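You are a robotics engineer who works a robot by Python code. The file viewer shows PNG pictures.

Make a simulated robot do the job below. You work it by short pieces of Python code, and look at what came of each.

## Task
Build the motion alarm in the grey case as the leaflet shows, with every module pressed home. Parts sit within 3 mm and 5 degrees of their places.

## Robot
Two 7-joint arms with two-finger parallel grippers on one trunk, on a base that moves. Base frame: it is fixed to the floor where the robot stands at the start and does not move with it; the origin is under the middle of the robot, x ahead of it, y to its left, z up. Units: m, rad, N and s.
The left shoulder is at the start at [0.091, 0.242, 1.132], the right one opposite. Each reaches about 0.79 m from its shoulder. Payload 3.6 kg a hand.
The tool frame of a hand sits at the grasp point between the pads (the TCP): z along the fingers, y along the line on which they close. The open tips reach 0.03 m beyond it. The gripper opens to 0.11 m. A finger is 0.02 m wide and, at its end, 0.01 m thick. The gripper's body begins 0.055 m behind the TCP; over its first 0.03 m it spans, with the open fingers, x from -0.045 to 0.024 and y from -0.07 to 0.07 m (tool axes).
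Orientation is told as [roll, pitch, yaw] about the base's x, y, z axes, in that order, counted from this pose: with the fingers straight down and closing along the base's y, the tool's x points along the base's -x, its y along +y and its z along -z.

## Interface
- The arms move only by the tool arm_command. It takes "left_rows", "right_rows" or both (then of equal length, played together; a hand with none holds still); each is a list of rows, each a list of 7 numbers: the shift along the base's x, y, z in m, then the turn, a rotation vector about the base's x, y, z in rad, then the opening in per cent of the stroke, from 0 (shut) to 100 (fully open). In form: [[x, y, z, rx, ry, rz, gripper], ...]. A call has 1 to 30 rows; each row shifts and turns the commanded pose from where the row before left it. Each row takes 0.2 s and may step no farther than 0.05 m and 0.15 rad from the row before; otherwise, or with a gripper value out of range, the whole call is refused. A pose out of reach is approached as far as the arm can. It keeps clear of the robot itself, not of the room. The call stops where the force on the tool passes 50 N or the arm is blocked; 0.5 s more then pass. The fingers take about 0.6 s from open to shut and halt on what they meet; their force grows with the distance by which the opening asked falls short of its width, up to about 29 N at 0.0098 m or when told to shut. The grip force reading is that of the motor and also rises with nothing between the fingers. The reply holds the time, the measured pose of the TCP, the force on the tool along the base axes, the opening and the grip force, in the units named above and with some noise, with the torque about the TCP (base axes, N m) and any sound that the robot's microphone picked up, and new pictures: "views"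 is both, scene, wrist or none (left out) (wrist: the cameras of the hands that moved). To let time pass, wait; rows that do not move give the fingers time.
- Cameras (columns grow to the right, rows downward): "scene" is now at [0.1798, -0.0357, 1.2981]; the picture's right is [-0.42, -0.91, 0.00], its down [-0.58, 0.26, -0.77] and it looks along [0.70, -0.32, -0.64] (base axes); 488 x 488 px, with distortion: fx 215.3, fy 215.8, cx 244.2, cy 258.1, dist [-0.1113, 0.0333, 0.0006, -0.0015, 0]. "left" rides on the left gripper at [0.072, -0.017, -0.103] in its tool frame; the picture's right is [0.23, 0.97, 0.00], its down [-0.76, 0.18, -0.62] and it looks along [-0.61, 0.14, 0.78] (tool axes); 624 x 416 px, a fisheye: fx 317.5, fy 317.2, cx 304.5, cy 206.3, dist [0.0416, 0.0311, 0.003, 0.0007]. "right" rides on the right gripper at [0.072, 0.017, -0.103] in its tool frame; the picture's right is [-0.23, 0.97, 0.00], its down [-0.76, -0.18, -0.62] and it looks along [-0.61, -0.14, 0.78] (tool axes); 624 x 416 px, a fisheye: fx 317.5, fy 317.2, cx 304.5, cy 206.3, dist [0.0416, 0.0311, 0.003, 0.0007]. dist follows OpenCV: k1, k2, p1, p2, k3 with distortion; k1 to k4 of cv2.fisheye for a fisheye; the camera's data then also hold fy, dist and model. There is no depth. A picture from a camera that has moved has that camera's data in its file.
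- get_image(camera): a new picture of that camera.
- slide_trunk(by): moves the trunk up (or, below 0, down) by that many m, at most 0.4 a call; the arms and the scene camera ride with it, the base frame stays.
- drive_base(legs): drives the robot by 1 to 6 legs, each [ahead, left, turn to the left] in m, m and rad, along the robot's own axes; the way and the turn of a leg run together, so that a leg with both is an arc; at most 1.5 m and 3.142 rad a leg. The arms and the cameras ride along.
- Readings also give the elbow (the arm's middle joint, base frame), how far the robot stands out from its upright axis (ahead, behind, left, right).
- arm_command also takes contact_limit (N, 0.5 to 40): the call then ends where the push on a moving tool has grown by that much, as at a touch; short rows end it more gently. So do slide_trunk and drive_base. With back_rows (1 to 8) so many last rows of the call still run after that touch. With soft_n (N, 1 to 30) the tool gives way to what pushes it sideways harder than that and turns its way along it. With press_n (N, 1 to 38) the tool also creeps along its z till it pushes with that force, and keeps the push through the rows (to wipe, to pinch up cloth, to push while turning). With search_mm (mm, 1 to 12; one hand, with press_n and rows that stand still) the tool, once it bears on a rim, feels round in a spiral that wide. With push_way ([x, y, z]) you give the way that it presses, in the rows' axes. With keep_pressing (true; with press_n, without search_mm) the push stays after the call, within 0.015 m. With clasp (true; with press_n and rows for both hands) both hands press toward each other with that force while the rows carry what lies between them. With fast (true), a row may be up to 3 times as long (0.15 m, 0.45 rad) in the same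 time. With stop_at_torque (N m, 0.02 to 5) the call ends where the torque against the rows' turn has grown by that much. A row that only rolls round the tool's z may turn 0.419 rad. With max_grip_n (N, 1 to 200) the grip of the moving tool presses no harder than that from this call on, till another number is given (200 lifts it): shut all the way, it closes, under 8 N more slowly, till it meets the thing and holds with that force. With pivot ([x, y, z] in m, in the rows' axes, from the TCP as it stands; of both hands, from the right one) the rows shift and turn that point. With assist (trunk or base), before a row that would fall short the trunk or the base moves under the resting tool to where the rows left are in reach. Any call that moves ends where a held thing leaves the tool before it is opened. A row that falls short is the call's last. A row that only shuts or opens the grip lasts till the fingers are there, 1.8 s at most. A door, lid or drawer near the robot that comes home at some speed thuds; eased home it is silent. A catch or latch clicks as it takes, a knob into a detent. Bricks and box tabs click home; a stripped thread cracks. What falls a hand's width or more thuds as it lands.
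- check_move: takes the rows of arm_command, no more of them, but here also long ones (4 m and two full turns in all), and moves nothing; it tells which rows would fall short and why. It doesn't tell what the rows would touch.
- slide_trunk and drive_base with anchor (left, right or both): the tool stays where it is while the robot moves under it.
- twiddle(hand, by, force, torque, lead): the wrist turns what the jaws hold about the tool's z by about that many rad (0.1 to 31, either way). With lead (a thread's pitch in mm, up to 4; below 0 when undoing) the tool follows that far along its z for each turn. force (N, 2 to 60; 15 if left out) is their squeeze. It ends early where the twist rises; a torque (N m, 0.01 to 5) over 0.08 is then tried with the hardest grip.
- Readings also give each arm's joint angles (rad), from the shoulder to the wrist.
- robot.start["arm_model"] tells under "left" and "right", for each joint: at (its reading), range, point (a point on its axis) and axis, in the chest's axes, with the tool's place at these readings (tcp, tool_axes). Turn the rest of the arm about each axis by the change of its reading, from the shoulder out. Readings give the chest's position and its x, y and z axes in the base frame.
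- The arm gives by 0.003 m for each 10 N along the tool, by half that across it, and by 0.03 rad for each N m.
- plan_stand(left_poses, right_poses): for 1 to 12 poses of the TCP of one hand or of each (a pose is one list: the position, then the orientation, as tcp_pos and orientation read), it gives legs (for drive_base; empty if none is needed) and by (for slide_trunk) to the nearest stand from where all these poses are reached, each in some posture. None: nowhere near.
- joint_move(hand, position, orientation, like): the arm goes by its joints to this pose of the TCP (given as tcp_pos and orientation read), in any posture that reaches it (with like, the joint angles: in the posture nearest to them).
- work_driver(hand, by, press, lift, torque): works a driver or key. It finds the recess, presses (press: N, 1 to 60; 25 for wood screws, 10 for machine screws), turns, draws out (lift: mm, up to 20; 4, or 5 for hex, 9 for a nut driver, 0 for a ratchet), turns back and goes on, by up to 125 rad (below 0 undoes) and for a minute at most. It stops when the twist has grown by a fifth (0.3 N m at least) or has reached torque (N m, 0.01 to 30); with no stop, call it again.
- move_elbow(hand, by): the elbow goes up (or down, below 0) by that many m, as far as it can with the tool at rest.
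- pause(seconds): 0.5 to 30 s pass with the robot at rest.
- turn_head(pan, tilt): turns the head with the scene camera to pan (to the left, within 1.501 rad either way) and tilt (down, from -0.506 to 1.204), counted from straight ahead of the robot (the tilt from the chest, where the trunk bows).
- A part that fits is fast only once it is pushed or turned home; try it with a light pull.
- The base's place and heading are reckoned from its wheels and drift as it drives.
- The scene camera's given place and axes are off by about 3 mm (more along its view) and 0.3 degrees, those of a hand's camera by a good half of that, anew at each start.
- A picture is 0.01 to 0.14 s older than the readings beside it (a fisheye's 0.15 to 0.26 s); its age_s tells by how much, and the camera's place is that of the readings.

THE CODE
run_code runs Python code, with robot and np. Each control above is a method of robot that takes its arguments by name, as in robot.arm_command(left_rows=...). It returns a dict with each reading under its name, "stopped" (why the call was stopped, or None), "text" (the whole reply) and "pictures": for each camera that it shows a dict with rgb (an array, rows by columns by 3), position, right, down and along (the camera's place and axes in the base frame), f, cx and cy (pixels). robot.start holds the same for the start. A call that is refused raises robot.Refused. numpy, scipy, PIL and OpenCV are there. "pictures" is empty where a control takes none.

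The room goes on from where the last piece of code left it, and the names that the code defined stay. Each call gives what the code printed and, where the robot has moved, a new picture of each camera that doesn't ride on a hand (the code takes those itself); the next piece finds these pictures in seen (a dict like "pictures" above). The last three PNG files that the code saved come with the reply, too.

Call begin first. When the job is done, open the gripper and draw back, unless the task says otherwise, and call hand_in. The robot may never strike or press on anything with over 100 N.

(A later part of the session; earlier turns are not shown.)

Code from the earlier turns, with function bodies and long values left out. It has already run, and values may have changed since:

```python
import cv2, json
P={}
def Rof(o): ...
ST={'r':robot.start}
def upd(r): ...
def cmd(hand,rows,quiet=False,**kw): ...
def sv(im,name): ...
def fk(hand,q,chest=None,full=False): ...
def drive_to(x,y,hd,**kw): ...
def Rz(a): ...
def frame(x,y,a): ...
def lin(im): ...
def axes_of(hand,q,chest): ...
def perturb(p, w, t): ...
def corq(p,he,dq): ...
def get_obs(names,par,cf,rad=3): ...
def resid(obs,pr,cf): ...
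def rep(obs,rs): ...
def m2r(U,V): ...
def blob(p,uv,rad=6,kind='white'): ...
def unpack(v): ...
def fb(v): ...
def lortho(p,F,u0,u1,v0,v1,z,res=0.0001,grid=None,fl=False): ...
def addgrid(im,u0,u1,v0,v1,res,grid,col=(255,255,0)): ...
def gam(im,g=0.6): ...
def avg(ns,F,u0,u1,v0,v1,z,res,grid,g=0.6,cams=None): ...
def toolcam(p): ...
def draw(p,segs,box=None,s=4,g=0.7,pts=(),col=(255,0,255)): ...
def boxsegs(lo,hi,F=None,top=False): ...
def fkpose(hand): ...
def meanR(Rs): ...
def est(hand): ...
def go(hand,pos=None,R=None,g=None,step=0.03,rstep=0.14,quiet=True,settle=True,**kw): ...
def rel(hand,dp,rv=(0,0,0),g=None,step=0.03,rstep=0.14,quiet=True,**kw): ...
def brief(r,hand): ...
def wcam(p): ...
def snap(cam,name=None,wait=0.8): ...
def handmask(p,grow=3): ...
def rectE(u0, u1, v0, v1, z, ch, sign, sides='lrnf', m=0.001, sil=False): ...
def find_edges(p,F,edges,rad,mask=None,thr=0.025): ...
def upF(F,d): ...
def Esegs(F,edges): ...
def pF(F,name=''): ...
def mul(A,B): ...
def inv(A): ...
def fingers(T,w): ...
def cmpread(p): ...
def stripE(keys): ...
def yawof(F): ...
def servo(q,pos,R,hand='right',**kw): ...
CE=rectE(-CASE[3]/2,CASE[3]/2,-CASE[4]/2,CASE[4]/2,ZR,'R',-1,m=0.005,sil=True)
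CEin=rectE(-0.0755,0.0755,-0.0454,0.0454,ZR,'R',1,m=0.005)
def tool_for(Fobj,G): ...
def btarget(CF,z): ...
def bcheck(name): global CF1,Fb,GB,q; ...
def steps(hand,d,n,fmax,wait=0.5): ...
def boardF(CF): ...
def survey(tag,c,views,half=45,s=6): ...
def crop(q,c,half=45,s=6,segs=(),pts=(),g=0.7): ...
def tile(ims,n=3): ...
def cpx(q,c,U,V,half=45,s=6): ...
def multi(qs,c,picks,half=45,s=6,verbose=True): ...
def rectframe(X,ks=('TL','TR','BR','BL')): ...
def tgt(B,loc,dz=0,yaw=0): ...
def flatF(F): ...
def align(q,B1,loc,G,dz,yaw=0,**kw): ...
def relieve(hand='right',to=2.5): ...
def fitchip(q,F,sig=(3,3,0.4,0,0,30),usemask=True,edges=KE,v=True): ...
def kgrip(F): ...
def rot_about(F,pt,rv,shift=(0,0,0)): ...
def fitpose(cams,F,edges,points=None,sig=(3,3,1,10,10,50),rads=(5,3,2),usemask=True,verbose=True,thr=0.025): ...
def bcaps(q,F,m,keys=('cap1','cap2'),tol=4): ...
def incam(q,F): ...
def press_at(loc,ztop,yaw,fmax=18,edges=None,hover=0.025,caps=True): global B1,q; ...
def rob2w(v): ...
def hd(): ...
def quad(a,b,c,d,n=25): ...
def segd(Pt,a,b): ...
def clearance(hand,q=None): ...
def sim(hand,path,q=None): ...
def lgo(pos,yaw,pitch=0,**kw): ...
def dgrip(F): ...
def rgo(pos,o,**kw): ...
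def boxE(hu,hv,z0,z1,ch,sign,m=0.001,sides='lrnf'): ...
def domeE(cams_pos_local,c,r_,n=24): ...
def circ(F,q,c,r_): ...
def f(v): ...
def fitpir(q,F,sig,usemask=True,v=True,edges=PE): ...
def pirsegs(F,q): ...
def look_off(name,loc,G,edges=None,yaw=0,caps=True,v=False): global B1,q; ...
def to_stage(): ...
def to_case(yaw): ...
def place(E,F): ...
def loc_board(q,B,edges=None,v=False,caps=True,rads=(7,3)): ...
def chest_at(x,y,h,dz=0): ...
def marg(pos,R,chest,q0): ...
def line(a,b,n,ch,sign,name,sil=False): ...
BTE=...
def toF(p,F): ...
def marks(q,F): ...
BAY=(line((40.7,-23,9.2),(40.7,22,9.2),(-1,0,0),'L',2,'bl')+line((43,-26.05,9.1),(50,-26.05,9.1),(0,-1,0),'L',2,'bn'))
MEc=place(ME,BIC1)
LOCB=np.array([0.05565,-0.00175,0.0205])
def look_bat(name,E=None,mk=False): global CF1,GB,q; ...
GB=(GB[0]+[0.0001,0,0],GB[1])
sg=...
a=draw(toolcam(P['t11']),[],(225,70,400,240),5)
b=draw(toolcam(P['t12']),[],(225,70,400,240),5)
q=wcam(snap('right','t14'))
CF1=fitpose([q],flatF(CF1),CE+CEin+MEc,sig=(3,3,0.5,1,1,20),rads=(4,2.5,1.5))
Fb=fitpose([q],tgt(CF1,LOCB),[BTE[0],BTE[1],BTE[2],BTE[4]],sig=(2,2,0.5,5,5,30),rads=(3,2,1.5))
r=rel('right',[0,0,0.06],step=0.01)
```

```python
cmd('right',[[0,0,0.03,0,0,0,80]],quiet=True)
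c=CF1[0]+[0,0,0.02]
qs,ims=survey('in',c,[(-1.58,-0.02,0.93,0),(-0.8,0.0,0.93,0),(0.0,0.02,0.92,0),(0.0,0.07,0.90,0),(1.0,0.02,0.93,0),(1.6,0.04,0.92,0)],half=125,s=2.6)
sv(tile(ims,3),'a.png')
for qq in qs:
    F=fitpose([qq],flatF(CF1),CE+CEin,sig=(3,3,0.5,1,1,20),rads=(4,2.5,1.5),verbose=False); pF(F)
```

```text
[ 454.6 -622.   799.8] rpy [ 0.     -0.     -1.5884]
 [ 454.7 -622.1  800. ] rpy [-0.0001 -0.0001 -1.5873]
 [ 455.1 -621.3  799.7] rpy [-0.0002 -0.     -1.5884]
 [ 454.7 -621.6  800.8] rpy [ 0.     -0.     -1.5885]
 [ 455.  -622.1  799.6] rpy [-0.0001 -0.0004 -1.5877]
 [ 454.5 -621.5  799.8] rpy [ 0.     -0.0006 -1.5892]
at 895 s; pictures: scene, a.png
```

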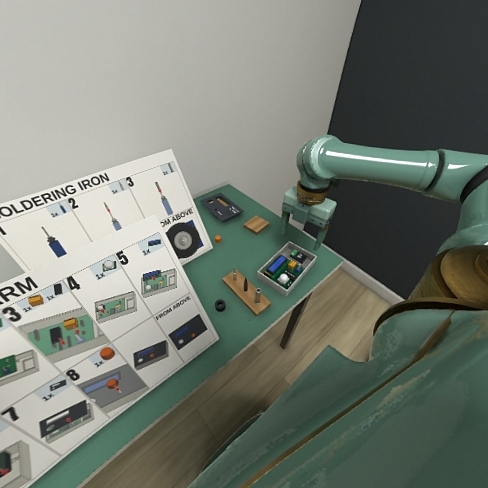

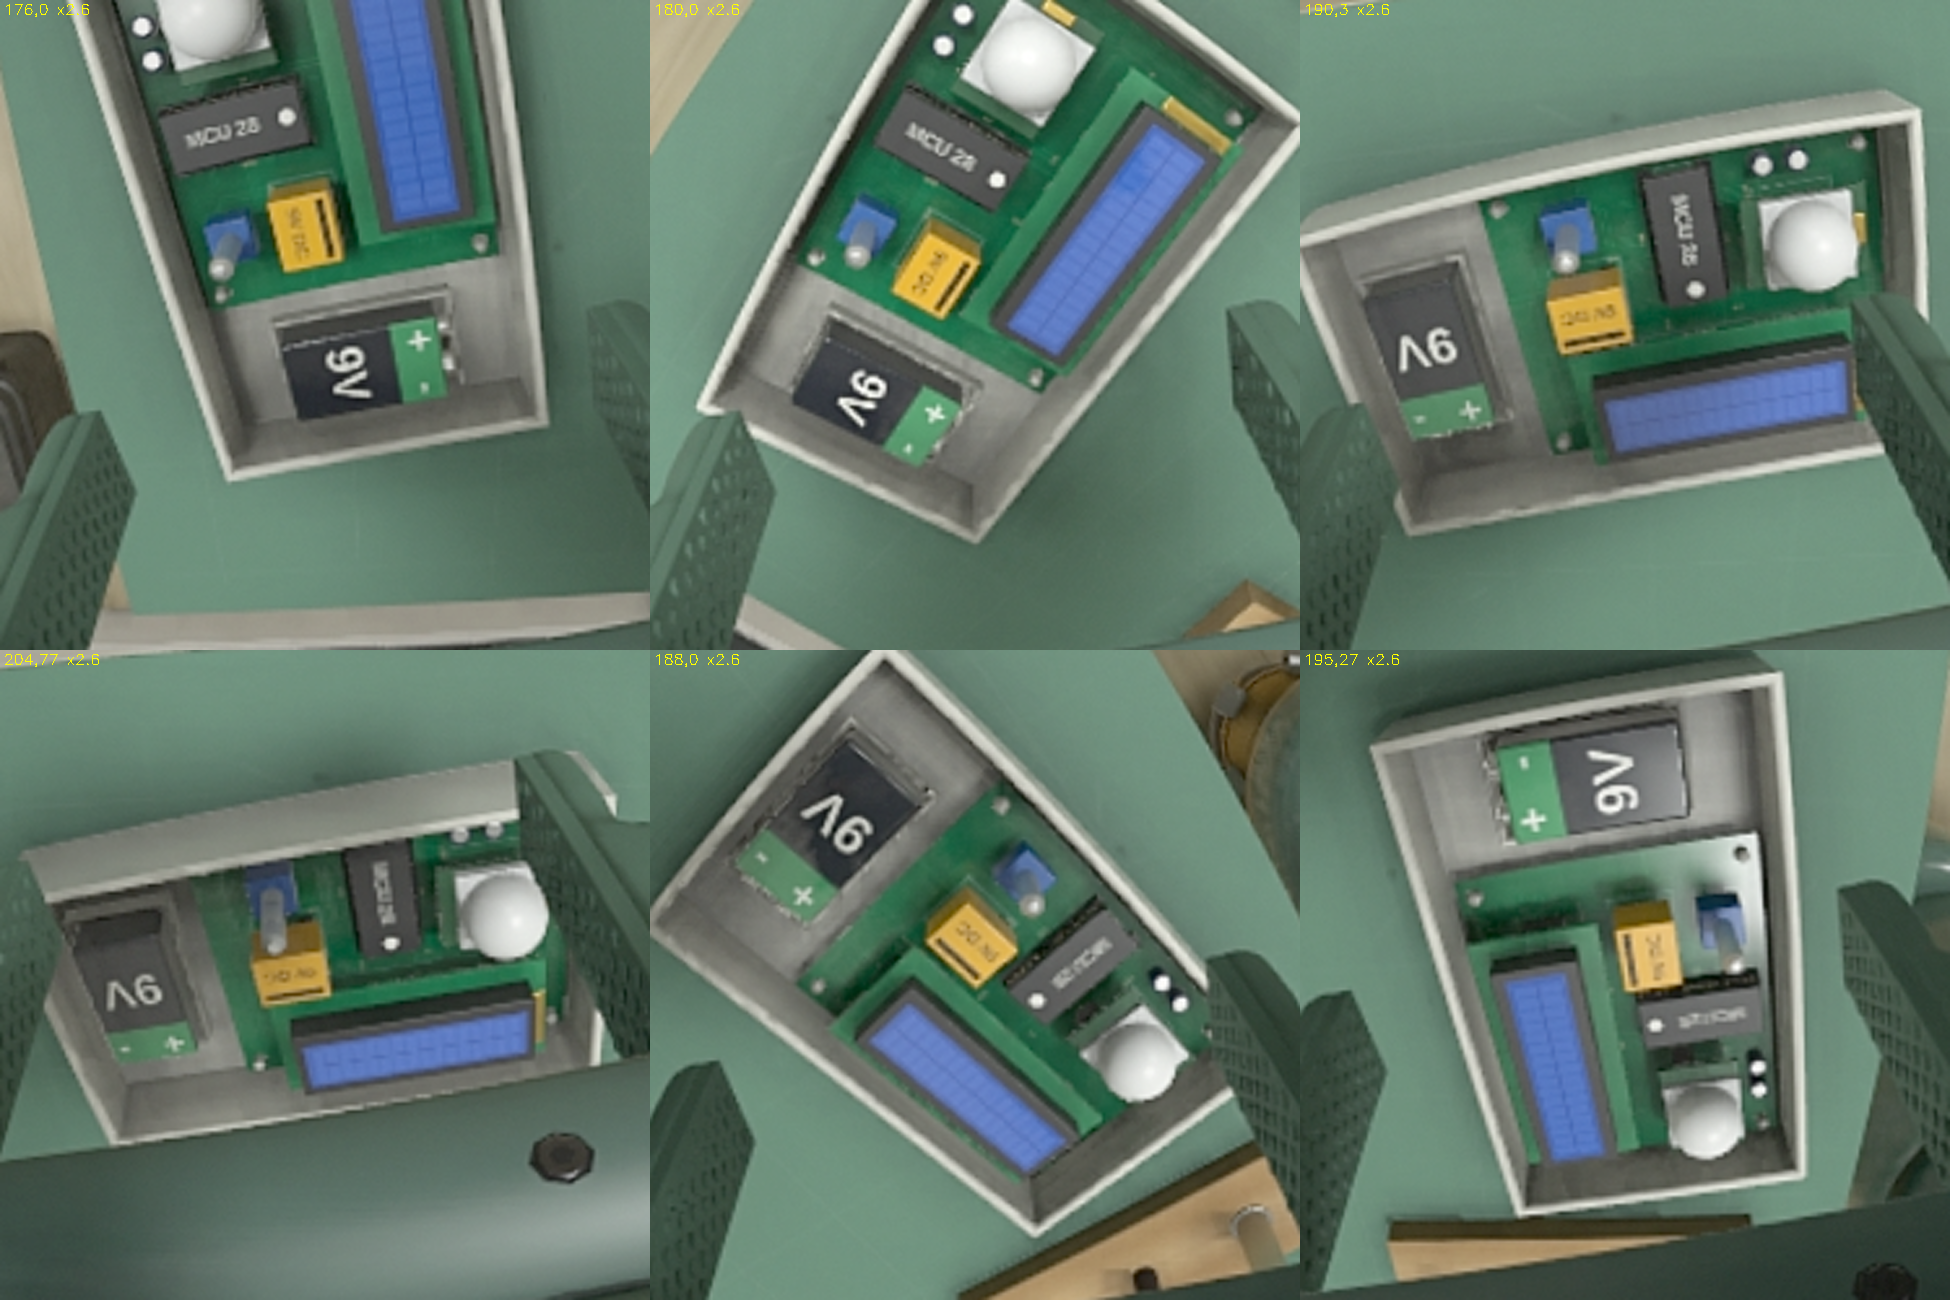

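```python
CF2=(np.array([0.4547,-0.6218,0.8]),Rz(-1.5883)); INS=list(qs)
rgo([0.47,-0.64,1.0],[0,0,0.0])
ch=(np.array(ST['r']['chest position']),np.array(ST['r']['chest axes']).T); x0,y0,h0=ST['r']['robot x, y, heading']
q1=np.array(ST['r']['right_joint angles'])
n_=np.array([0.984,-0.18])
for st in [(0.17,-0.36,0.45),(0.17,-0.36,0.7),(0.19,-0.33,0.5),(0.19,-0.38,0.3),(0.2,-0.30,0.6),(0.17,-0.40,0.5)]:
  print(st,'edge',round(0.469-n_@st[:2],3),'leg',round(np.hypot(st[0]-0.40,st[1]+0.74),3))
  for pos,yw in (([0.80,-0.72,0.845],-0.18),([0.455,-0.622,0.86],1.555),([0.688,-0.585,0.84],0)):
    qq,e=marg(np.array(pos),Rof([0,0,yw]),chest_at(*st),q1)
    print('    ',np.round(qq,2),round(e,4),np.round(fk('right',qq,chest_at(*st),True)[2][3],3))
r=upd(robot.turn_head(pan=-0.75,tilt=0.75))
s_=snap('scene'); sv(cv2.resize(s_['rgb'],None,fx=3,fy=3,interpolation=cv2.INTER_CUBIC),'a.png')
```

```text
[ 0.47 -0.64  1.  ] [0, 0, 0.0] [ 1.74  1.46 -1.34  2.09  2.43 -2.17  1.22] [(0.205, 'body', 'leaf1'), (0.242, 'wrist', 'leaf1'), (0.258, 'fore', 'leaf1')] [ 0.203 -0.739  1.137]
(0.17, -0.36, 0.45) edge 0.237 leg 0.444
     [ 1.46  1.5  -1.55  1.46  2.03 -1.52  1.02] 0.0 [ 0.534 -0.801  1.117]
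     [ 1.81  2.26 -2.09  2.51  2.05 -1.65 -0.38] 4.4547 [ 0.308 -0.851  1.11 ]
     [ 1.45  1.54 -1.6   2.1   1.82 -1.52  1.48] 0.0001 [ 0.525 -0.807  1.119]
(0.17, -0.36, 0.7) edge 0.237 leg 0.444
     [ 1.72  1.91 -1.86  1.53  2.03 -1.47  0.91] 0.0 [ 0.531 -0.773  1.128]
     [ 0.6   2.39 -2.01  2.51  2.52 -0.18 -2.01] 3.6881 [ 0.474 -0.729  1.32 ]
     [ 1.6   1.99 -1.84  2.21  1.77 -1.41  1.35] 0.0012 [ 0.508 -0.783  1.141]
(0.19, -0.33, 0.5) edge 0.223 leg 0.461
     [ 1.53  1.67 -1.67  1.51  2.04 -1.46  0.93] 0.0 [ 0.533 -0.78   1.13 ]
     [ 0.33  2.3  -1.61  2.51  2.48 -0.21 -1.86] 3.961 [ 0.483 -0.737  1.317]
     [ 1.55  1.75 -1.75  2.18  1.79 -1.45  1.38] 0.0008 [ 0.511 -0.79   1.133]
(0.19, -0.38, 0.3) edge 0.214 leg 0.417
     [ 1.43  1.28 -1.45  1.49  1.98 -1.63  1.18] 0.0 [ 0.541 -0.833  1.096]
     [ 1.92  1.72 -2.23  2.51  2.07 -1.64 -0.02] 5.0331 [ 0.418 -0.893  1.111]
     [ 1.39  1.25 -1.48  2.08  1.84 -1.67  1.64] 0.0001 [ 0.544 -0.829  1.088]
(0.2, -0.3, 0.6) edge 0.218 leg 0.483
     [ 1.71  1.88 -1.85  1.49  2.04 -1.47  0.8 ] 0.0 [ 0.527 -0.744  1.128]
     [ 0.57  2.43 -2.06  2.51  2.5  -0.06 -2.21] 2.3523 [ 0.462 -0.69   1.33 ]
     [ 1.68  2.04 -1.9   2.21  1.77 -1.46  1.22] 0.0013 [ 0.48  -0.758  1.133]
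(0.17, -0.4, 0.5) edge 0.23 leg 0.41
     [ 1.47  1.54 -1.57  1.56  2.01 -1.51  1.13] 0.0 [ 0.546 -0.829  1.121]
     [ 1.98  2.19 -2.24  2.51  2.13 -1.79 -0.15] 5.4703 [ 0.359 -0.882  1.08 ]
     [ 1.44  1.52 -1.59  2.15  1.81 -1.53  1.61] 0.0004 [ 0.552 -0.825  1.117]
at 901 s; pictures: scene, a.png
```

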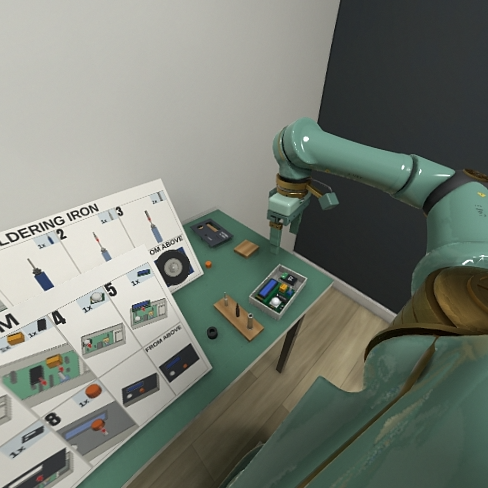

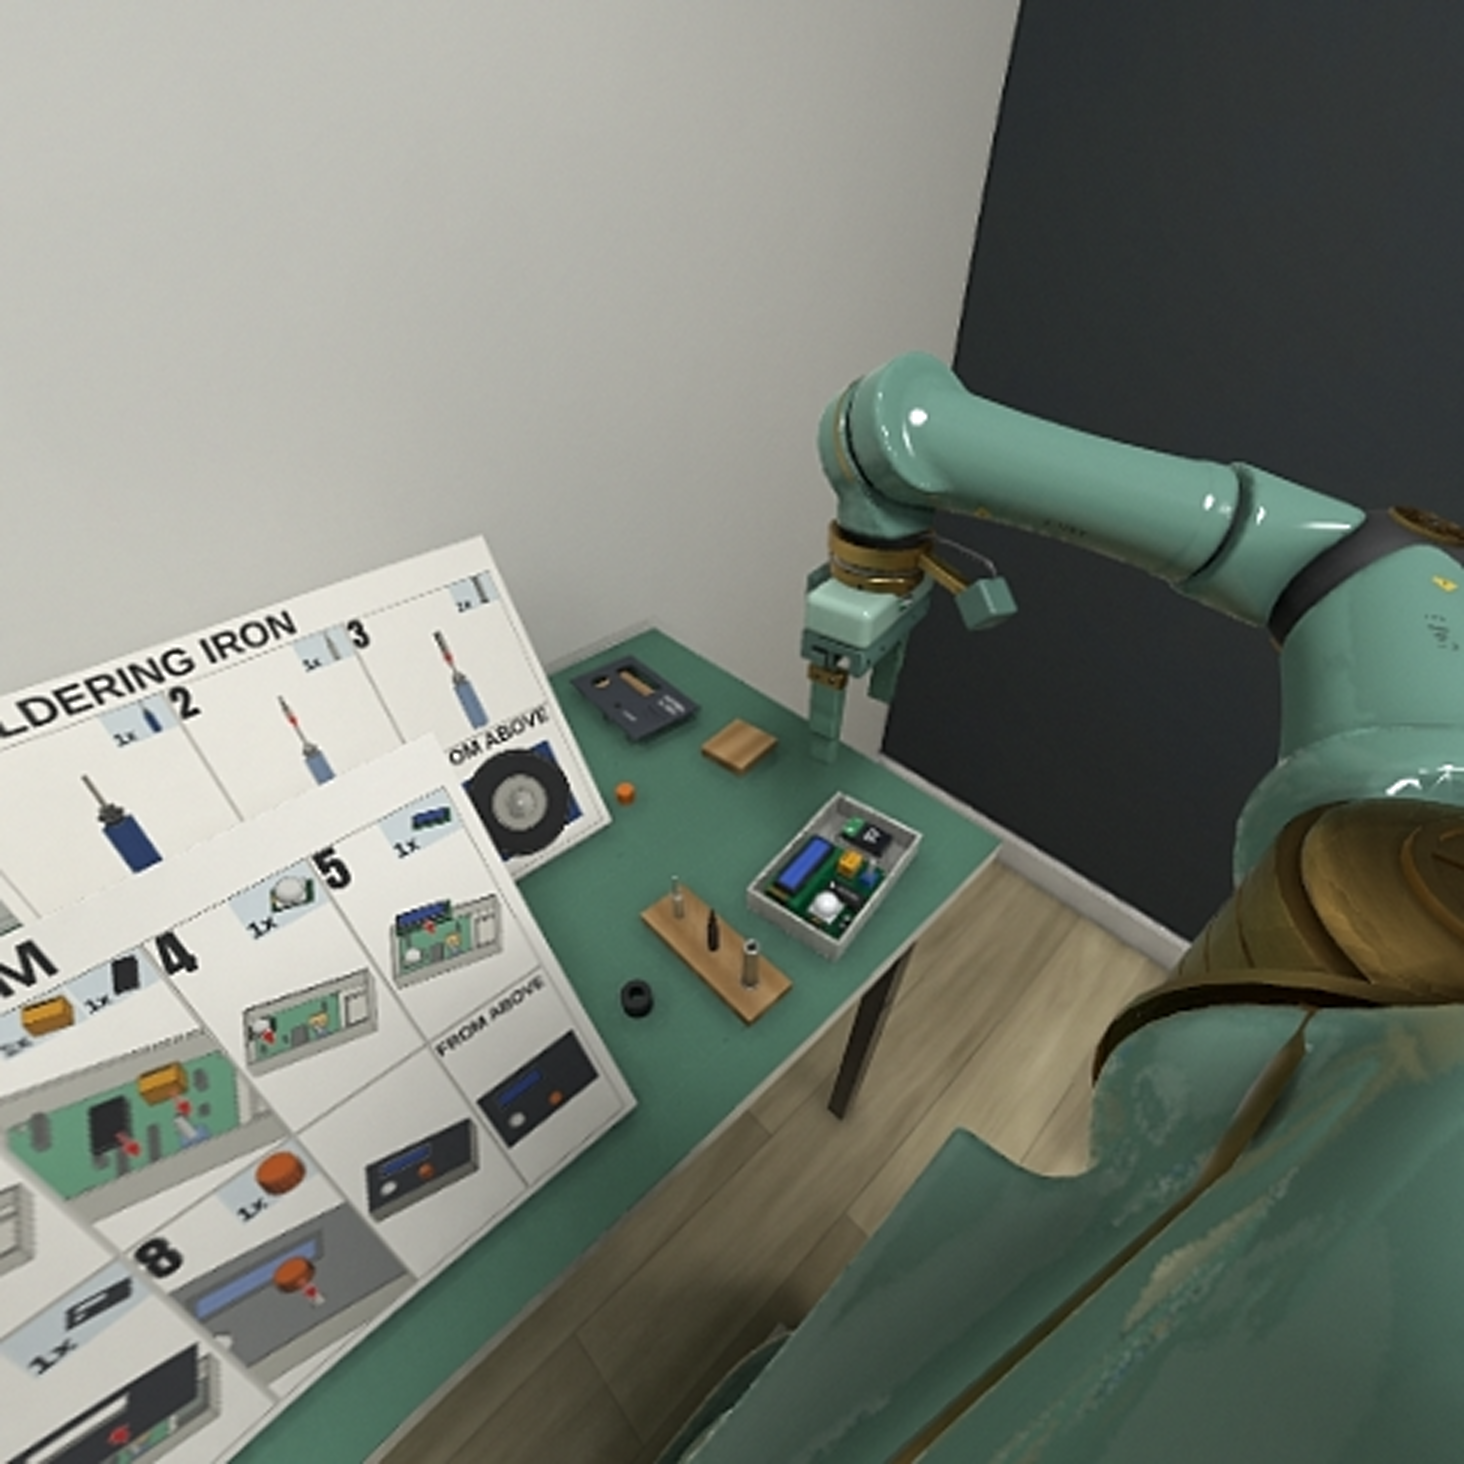

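```python
for st in [(0.14,-0.28,0.05),(0.14,-0.28,0.15),(0.15,-0.26,0.2),(0.15,-0.3,0.0),(0.17,-0.28,0.05),(0.15,-0.24,0.3)]:
  print(st,'edge',round(0.469-n_@st[:2],3),'leg',round(np.hypot(st[0]-0.40,st[1]+0.74),3))
  for pos,yw in (([0.80,-0.72,0.845],-0.18),([0.80,-0.72,0.95],-0.18),([0.455,-0.622,0.86],1.555),([0.455,-0.622,0.95],1.555),([0.688,-0.585,0.84],0)):
    qq,e=marg(np.array(pos),Rof([0,0,yw]),chest_at(*st),q1)
    print('    ',np.round(qq,2),round(e,4),np.round(fk('right',qq,chest_at(*st),True)[2][3],3))
```

```text
(0.14, -0.28, 0.05) edge 0.281 leg 0.528
     [ 1.58  0.56 -1.48  0.37  2.04 -1.7   0.55] 0.0072 [ 0.523 -0.649  1.081]
     [ 1.74  0.66 -1.43  0.56  2.1  -1.98  0.78] 0.0001 [ 0.514 -0.676  1.129]
     [ 1.61  1.61 -1.79  2.48  1.75 -1.6  -0.13] 0.0156 [ 0.271 -0.833  1.123]
     [ 2.38  1.67 -2.12  2.51  2.29 -2.03  0.04] 0.2653 [ 0.261 -0.833  1.117]
     [ 1.43  0.94 -1.41  1.59  1.91 -1.76  1.24] 0.0 [ 0.45  -0.746  1.067]
(0.14, -0.28, 0.15) edge 0.281 leg 0.528
     [ 1.52  0.85 -1.42  0.71  2.02 -1.7   0.7 ] 0.0 [ 0.516 -0.691  1.08 ]
     [ 1.7   0.9  -1.38  0.81  2.11 -2.01  0.89] 0.0 [ 0.511 -0.703  1.123]
     [ 1.98  1.84 -2.13  2.51  1.79 -1.7  -0.18] 0.3191 [ 0.255 -0.822  1.104]
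     [ 2.45  1.9  -2.1   2.51  2.48 -2.3   0.13] 0.9878 [ 0.26  -0.817  1.073]
     [ 1.41  1.12 -1.42  1.69  1.91 -1.7   1.24] 0.0 [ 0.457 -0.752  1.079]
(0.15, -0.26, 0.2) edge 0.275 leg 0.541
     [ 1.48  1.01 -1.4   0.82  2.03 -1.69  0.69] 0.0 [ 0.516 -0.691  1.083]
     [ 1.68  1.06 -1.36  0.9   2.13 -2.02  0.89] 0.0 [ 0.512 -0.701  1.122]
     [ 2.07  2.09 -2.15  2.51  1.84 -1.83 -0.31] 0.4185 [ 0.22  -0.784  1.078]
     [ 2.16  2.07 -1.81  2.51  2.47 -2.27 -0.05] 1.0907 [ 0.233 -0.787  1.078]
     [ 1.41  1.27 -1.45  1.77  1.91 -1.64  1.19] 0.0 [ 0.455 -0.745  1.092]
(0.15, -0.3, 0.0) edge 0.267 leg 0.506
     [ 1.57  0.54 -1.48  0.52  2.02 -1.71  0.67] 0.0001 [ 0.516 -0.683  1.08 ]
     [ 1.74  0.61 -1.42  0.65  2.11 -1.99  0.87] 0.0001 [ 0.511 -0.701  1.127]
     [ 1.53  1.48 -1.7   2.51  1.75 -1.65  0.  ] 0.0181 [ 0.294 -0.854  1.115]
     [ 2.36  1.49 -2.14  2.51  2.27 -1.89  0.06] 0.6135 [ 0.289 -0.855  1.147]
     [ 1.44  0.84 -1.42  1.59  1.91 -1.79  1.3 ] 0.0 [ 0.458 -0.759  1.062]
(0.17, -0.28, 0.05) edge 0.251 leg 0.514
     [ 1.52  0.79 -1.42  0.83  1.99 -1.72  0.78] 0.0 [ 0.514 -0.712  1.078]
     [ 1.7   0.84 -1.38  0.91  2.12 -2.02  0.96] 0.0 [ 0.511 -0.723  1.121]
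     [ 1.98  1.7  -2.16  2.51  1.82 -1.66 -0.17] 0.8284 [ 0.275 -0.834  1.113]
     [ 2.45  1.75 -2.17  2.51  2.45 -2.15  0.06] 1.5149 [ 0.273 -0.833  1.1  ]
     [ 1.41  1.01 -1.42  1.73  1.9  -1.75  1.3 ] 0.0 [ 0.462 -0.762  1.07 ]
(0.15, -0.24, 0.3) edge 0.278 leg 0.559
     [ 1.43  1.19 -1.41  0.86  2.07 -1.65  0.62] 0.0 [ 0.519 -0.676  1.09 ]
     [ 1.65  1.24 -1.35  0.94  2.14 -2.01  0.82] 0.0 [ 0.513 -0.685  1.124]
     [ 1.12  2.21 -1.62  2.51  1.6  -1.09 -0.58] 0.0186 [ 0.262 -0.743  1.228]
     [ 1.9   2.33 -1.59  2.51  2.35 -2.1  -0.34] 0.6652 [ 0.198 -0.74   1.105]
     [ 1.44  1.48 -1.54  1.81  1.91 -1.53  1.09] 0.0 [ 0.45  -0.727  1.114]
at 901 s; pictures: none, as the robot has not moved
```

```python
rgo(rob2w([0.35,-0.33,1.1]),[0,0,-0.3])
STAND_L=(0.16,-0.33,0.35)
r=drive_to(*STAND_L); print(r['right_tcp_pos'],r['left_tcp_pos'],clearance('right'),clearance('left'))
upd(robot.turn_head(pan=-0.85,tilt=0.7))
```

```text
[ 0.437 -0.552  1.1  ] [0, 0, -0.3] [ 2.7   1.29 -2.01  2.24  2.85 -2.25  1.88] [(0.186, 'body', 'leaf1'), (0.227, 'wrist', 'leaf1'), (0.27, 'fore', 'leaf1')] [ 0.219 -0.729  1.215]
base [0.1606, -0.3352, 0.346] stopped None chest [0.2259, -0.3109, 1.1357]
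right t 905.5 pos [0.601, -0.5222, 1.1006] ori [-0.008, -0.001, 0.22] F [-0.7, -0.5, 0.3] T [-0.04, -0.02, -0.03] w 0.0878 ff 0.0 
[0.601, -0.5222, 1.1006] [0.3647, 0.003, 1.1705] ([(0.105, 'body', 'leaf1'), (0.146, 'wrist', 'leaf1'), (0.184, 'body', 'leaf2')], array([ 0.498, -0.78 ,  1.215])) ([(0.285, 'body', 'leaf1'), (0.328, 'wrist', 'leaf1'), (0.336, 'body', 'iron')], array([0.176, 0.205, 1.267]))
at 907 s; pictures: scene
```

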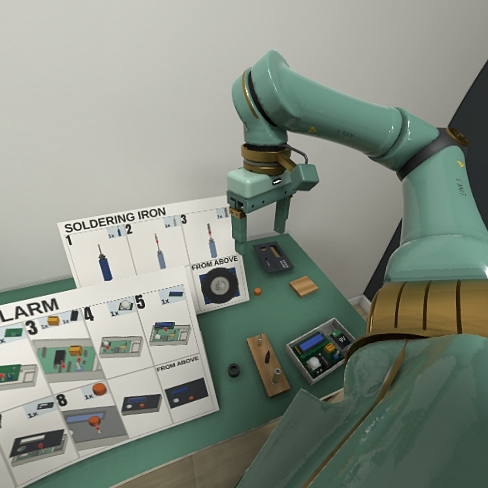

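```python
rgo([0.64,-0.69,1.03],[0,0,-0.18],g=100)
rgo([0.72,-0.71,0.94],[0,0,-0.18])
qa=wcam(snap('right','l0'))
rgo([0.69,-0.705,0.885],[0,0,-0.18])
qb=wcam(snap('right','l1'))
sv(draw(qa,[],None,2,0.6),'a.png'); sv(draw(qb,[],None,2,0.6),'b.png')
```

```text
[ 0.64 -0.69  1.03] [0, 0, -0.18] [ 2.35  1.76 -1.79  2.05  2.64 -2.52  1.84] [(0.135, 'body', 'leaf2'), (0.169, 'wrist', 'leaf2'), (0.201, 'fore', 'leaf2')] [ 0.41  -0.832  1.115]
[ 0.72 -0.71  0.94] [0, 0, -0.18] [ 2.28  1.6  -2.1   1.73  2.17 -1.9   1.28] [(0.068, 'body', 'leaf2'), (0.106, 'wrist', 'leaf2'), (0.118, 'fore', 'leaf2')] [ 0.452 -0.818  1.133]
[ 0.69  -0.705  0.885] [0, 0, -0.18] [ 2.18  1.67 -2.15  1.85  2.01 -1.71  1.25] [(0.068, 'body', 'leaf2'), (0.106, 'wrist', 'leaf2'), (0.117, 'fore', 'leaf2')] [ 0.431 -0.826  1.119]
at 914 s; pictures: scene, a.png, b.png
```

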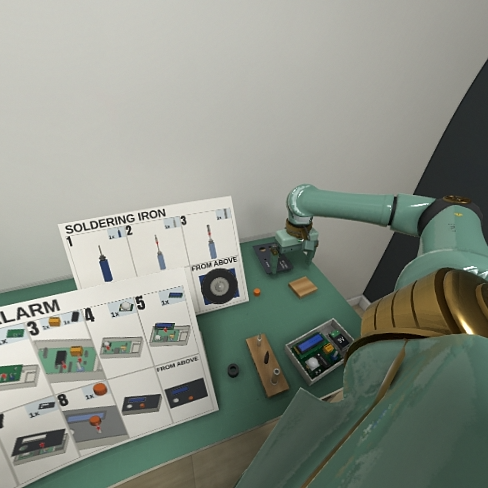

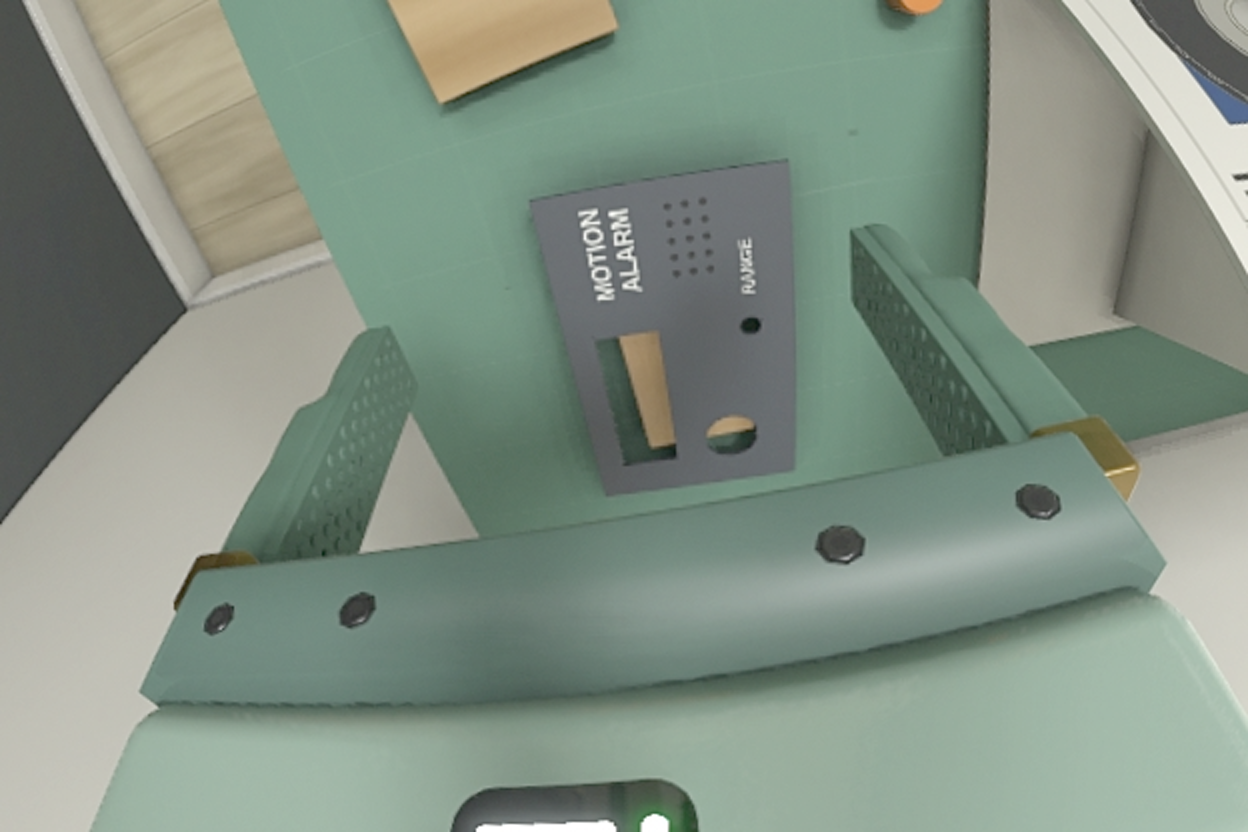

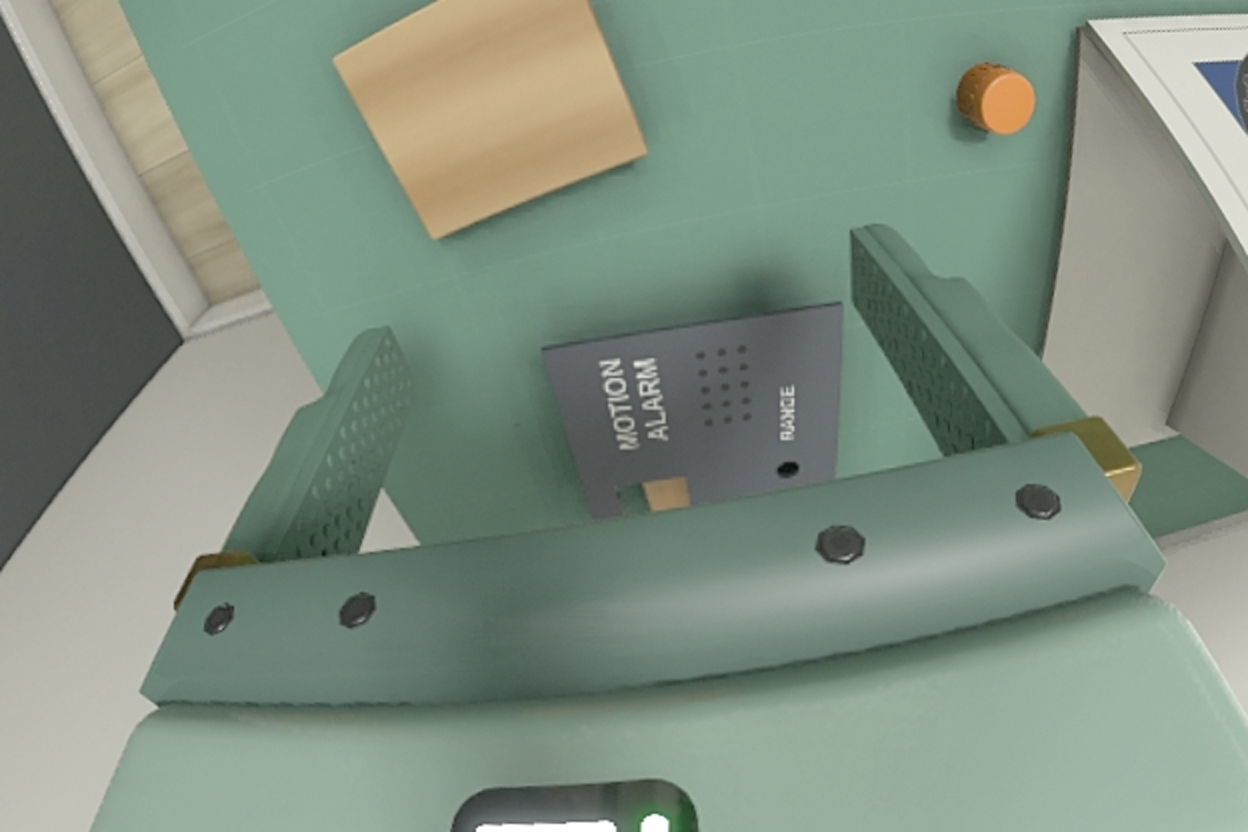

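```python
rgo([0.67,-0.70,0.92],[0,0,-0.18])
rgo([0.67,-0.70,0.88],[0,-0.55,-0.18])
qc=wcam(snap('right','l2')); print(qc['position'])
rgo([0.70,-0.71,0.93],[0,0,-0.18])
rgo([0.78,-0.725,0.93],[0,0,-0.18])
qd=wcam(snap('right','l3'))
rgo([0.77,-0.75,0.93],[0,0,0.7])
qe=wcam(snap('right','l4'))
rgo([0.79,-0.77,0.92],[0,0,1.4])
qf=wcam(snap('right','l5'))
cl=np.array([0.80,-0.72,0.82])
sv(draw(qc,[],(200,60,460,260),6,0.55),'a.png')
sv(tile([crop(x,cl,140,3,g=0.6) for x in (qa,qd,qe,qf)],2),'b.png')
```

```text
[ 0.67 -0.7   0.92] [0, 0, -0.18] [ 2.19  1.74 -2.03  1.96  2.09 -1.9   1.36] [(0.081, 'body', 'leaf2'), (0.12, 'wrist', 'leaf2'), (0.137, 'fore', 'leaf2')] [ 0.412 -0.832  1.113]
[ 0.67 -0.7   0.88] [0, -0.55, -0.18] [ 2.22  2.03 -2.24  2.28  1.2  -1.37  1.35] [(0.091, 'body', 'leaf2'), (0.133, 'wrist', 'leaf2'), (0.168, 'cam', 'leaf2')] [ 0.331 -0.84   1.07 ]
[ 0.5605 -0.6657  0.9308]
[ 0.7  -0.71  0.93] [0, 0, -0.18] [ 2.12  1.67 -1.93  1.83  2.16 -1.92  1.32] [(0.075, 'body', 'leaf2'), (0.114, 'wrist', 'leaf2'), (0.127, 'fore', 'leaf2')] [ 0.434 -0.826  1.121]
[ 0.78  -0.725  0.93 ] [0, 0, -0.18] [ 2.05  1.42 -1.93  1.42  2.19 -1.8   1.08] [(0.072, 'body', 'leaf2'), (0.101, 'wrist', 'leaf2'), (0.105, 'fore', 'leaf2')] [ 0.5   -0.793  1.142]
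[ 0.77 -0.75  0.93] [0, 0, 0.7] [ 1.97  1.48 -1.83  1.42  2.18 -1.83  0.16] [(0.103, 'body', 'leaf2'), (0.127, 'wrist', 'leaf2'), (0.13, 'fore', 'leaf2')] [ 0.486 -0.802  1.136]
[ 0.79 -0.77  0.92] [0, 0, 1.4] [ 1.87  1.42 -1.76  1.26  2.17 -1.79 -0.67] [(0.144, 'fore', 'leaf2'), (0.145, 'wrist', 'leaf2'), (0.147, 'body', 'leaf2')] [ 0.501 -0.792  1.134]
at 928 s; pictures: scene, a.png, b.png
```

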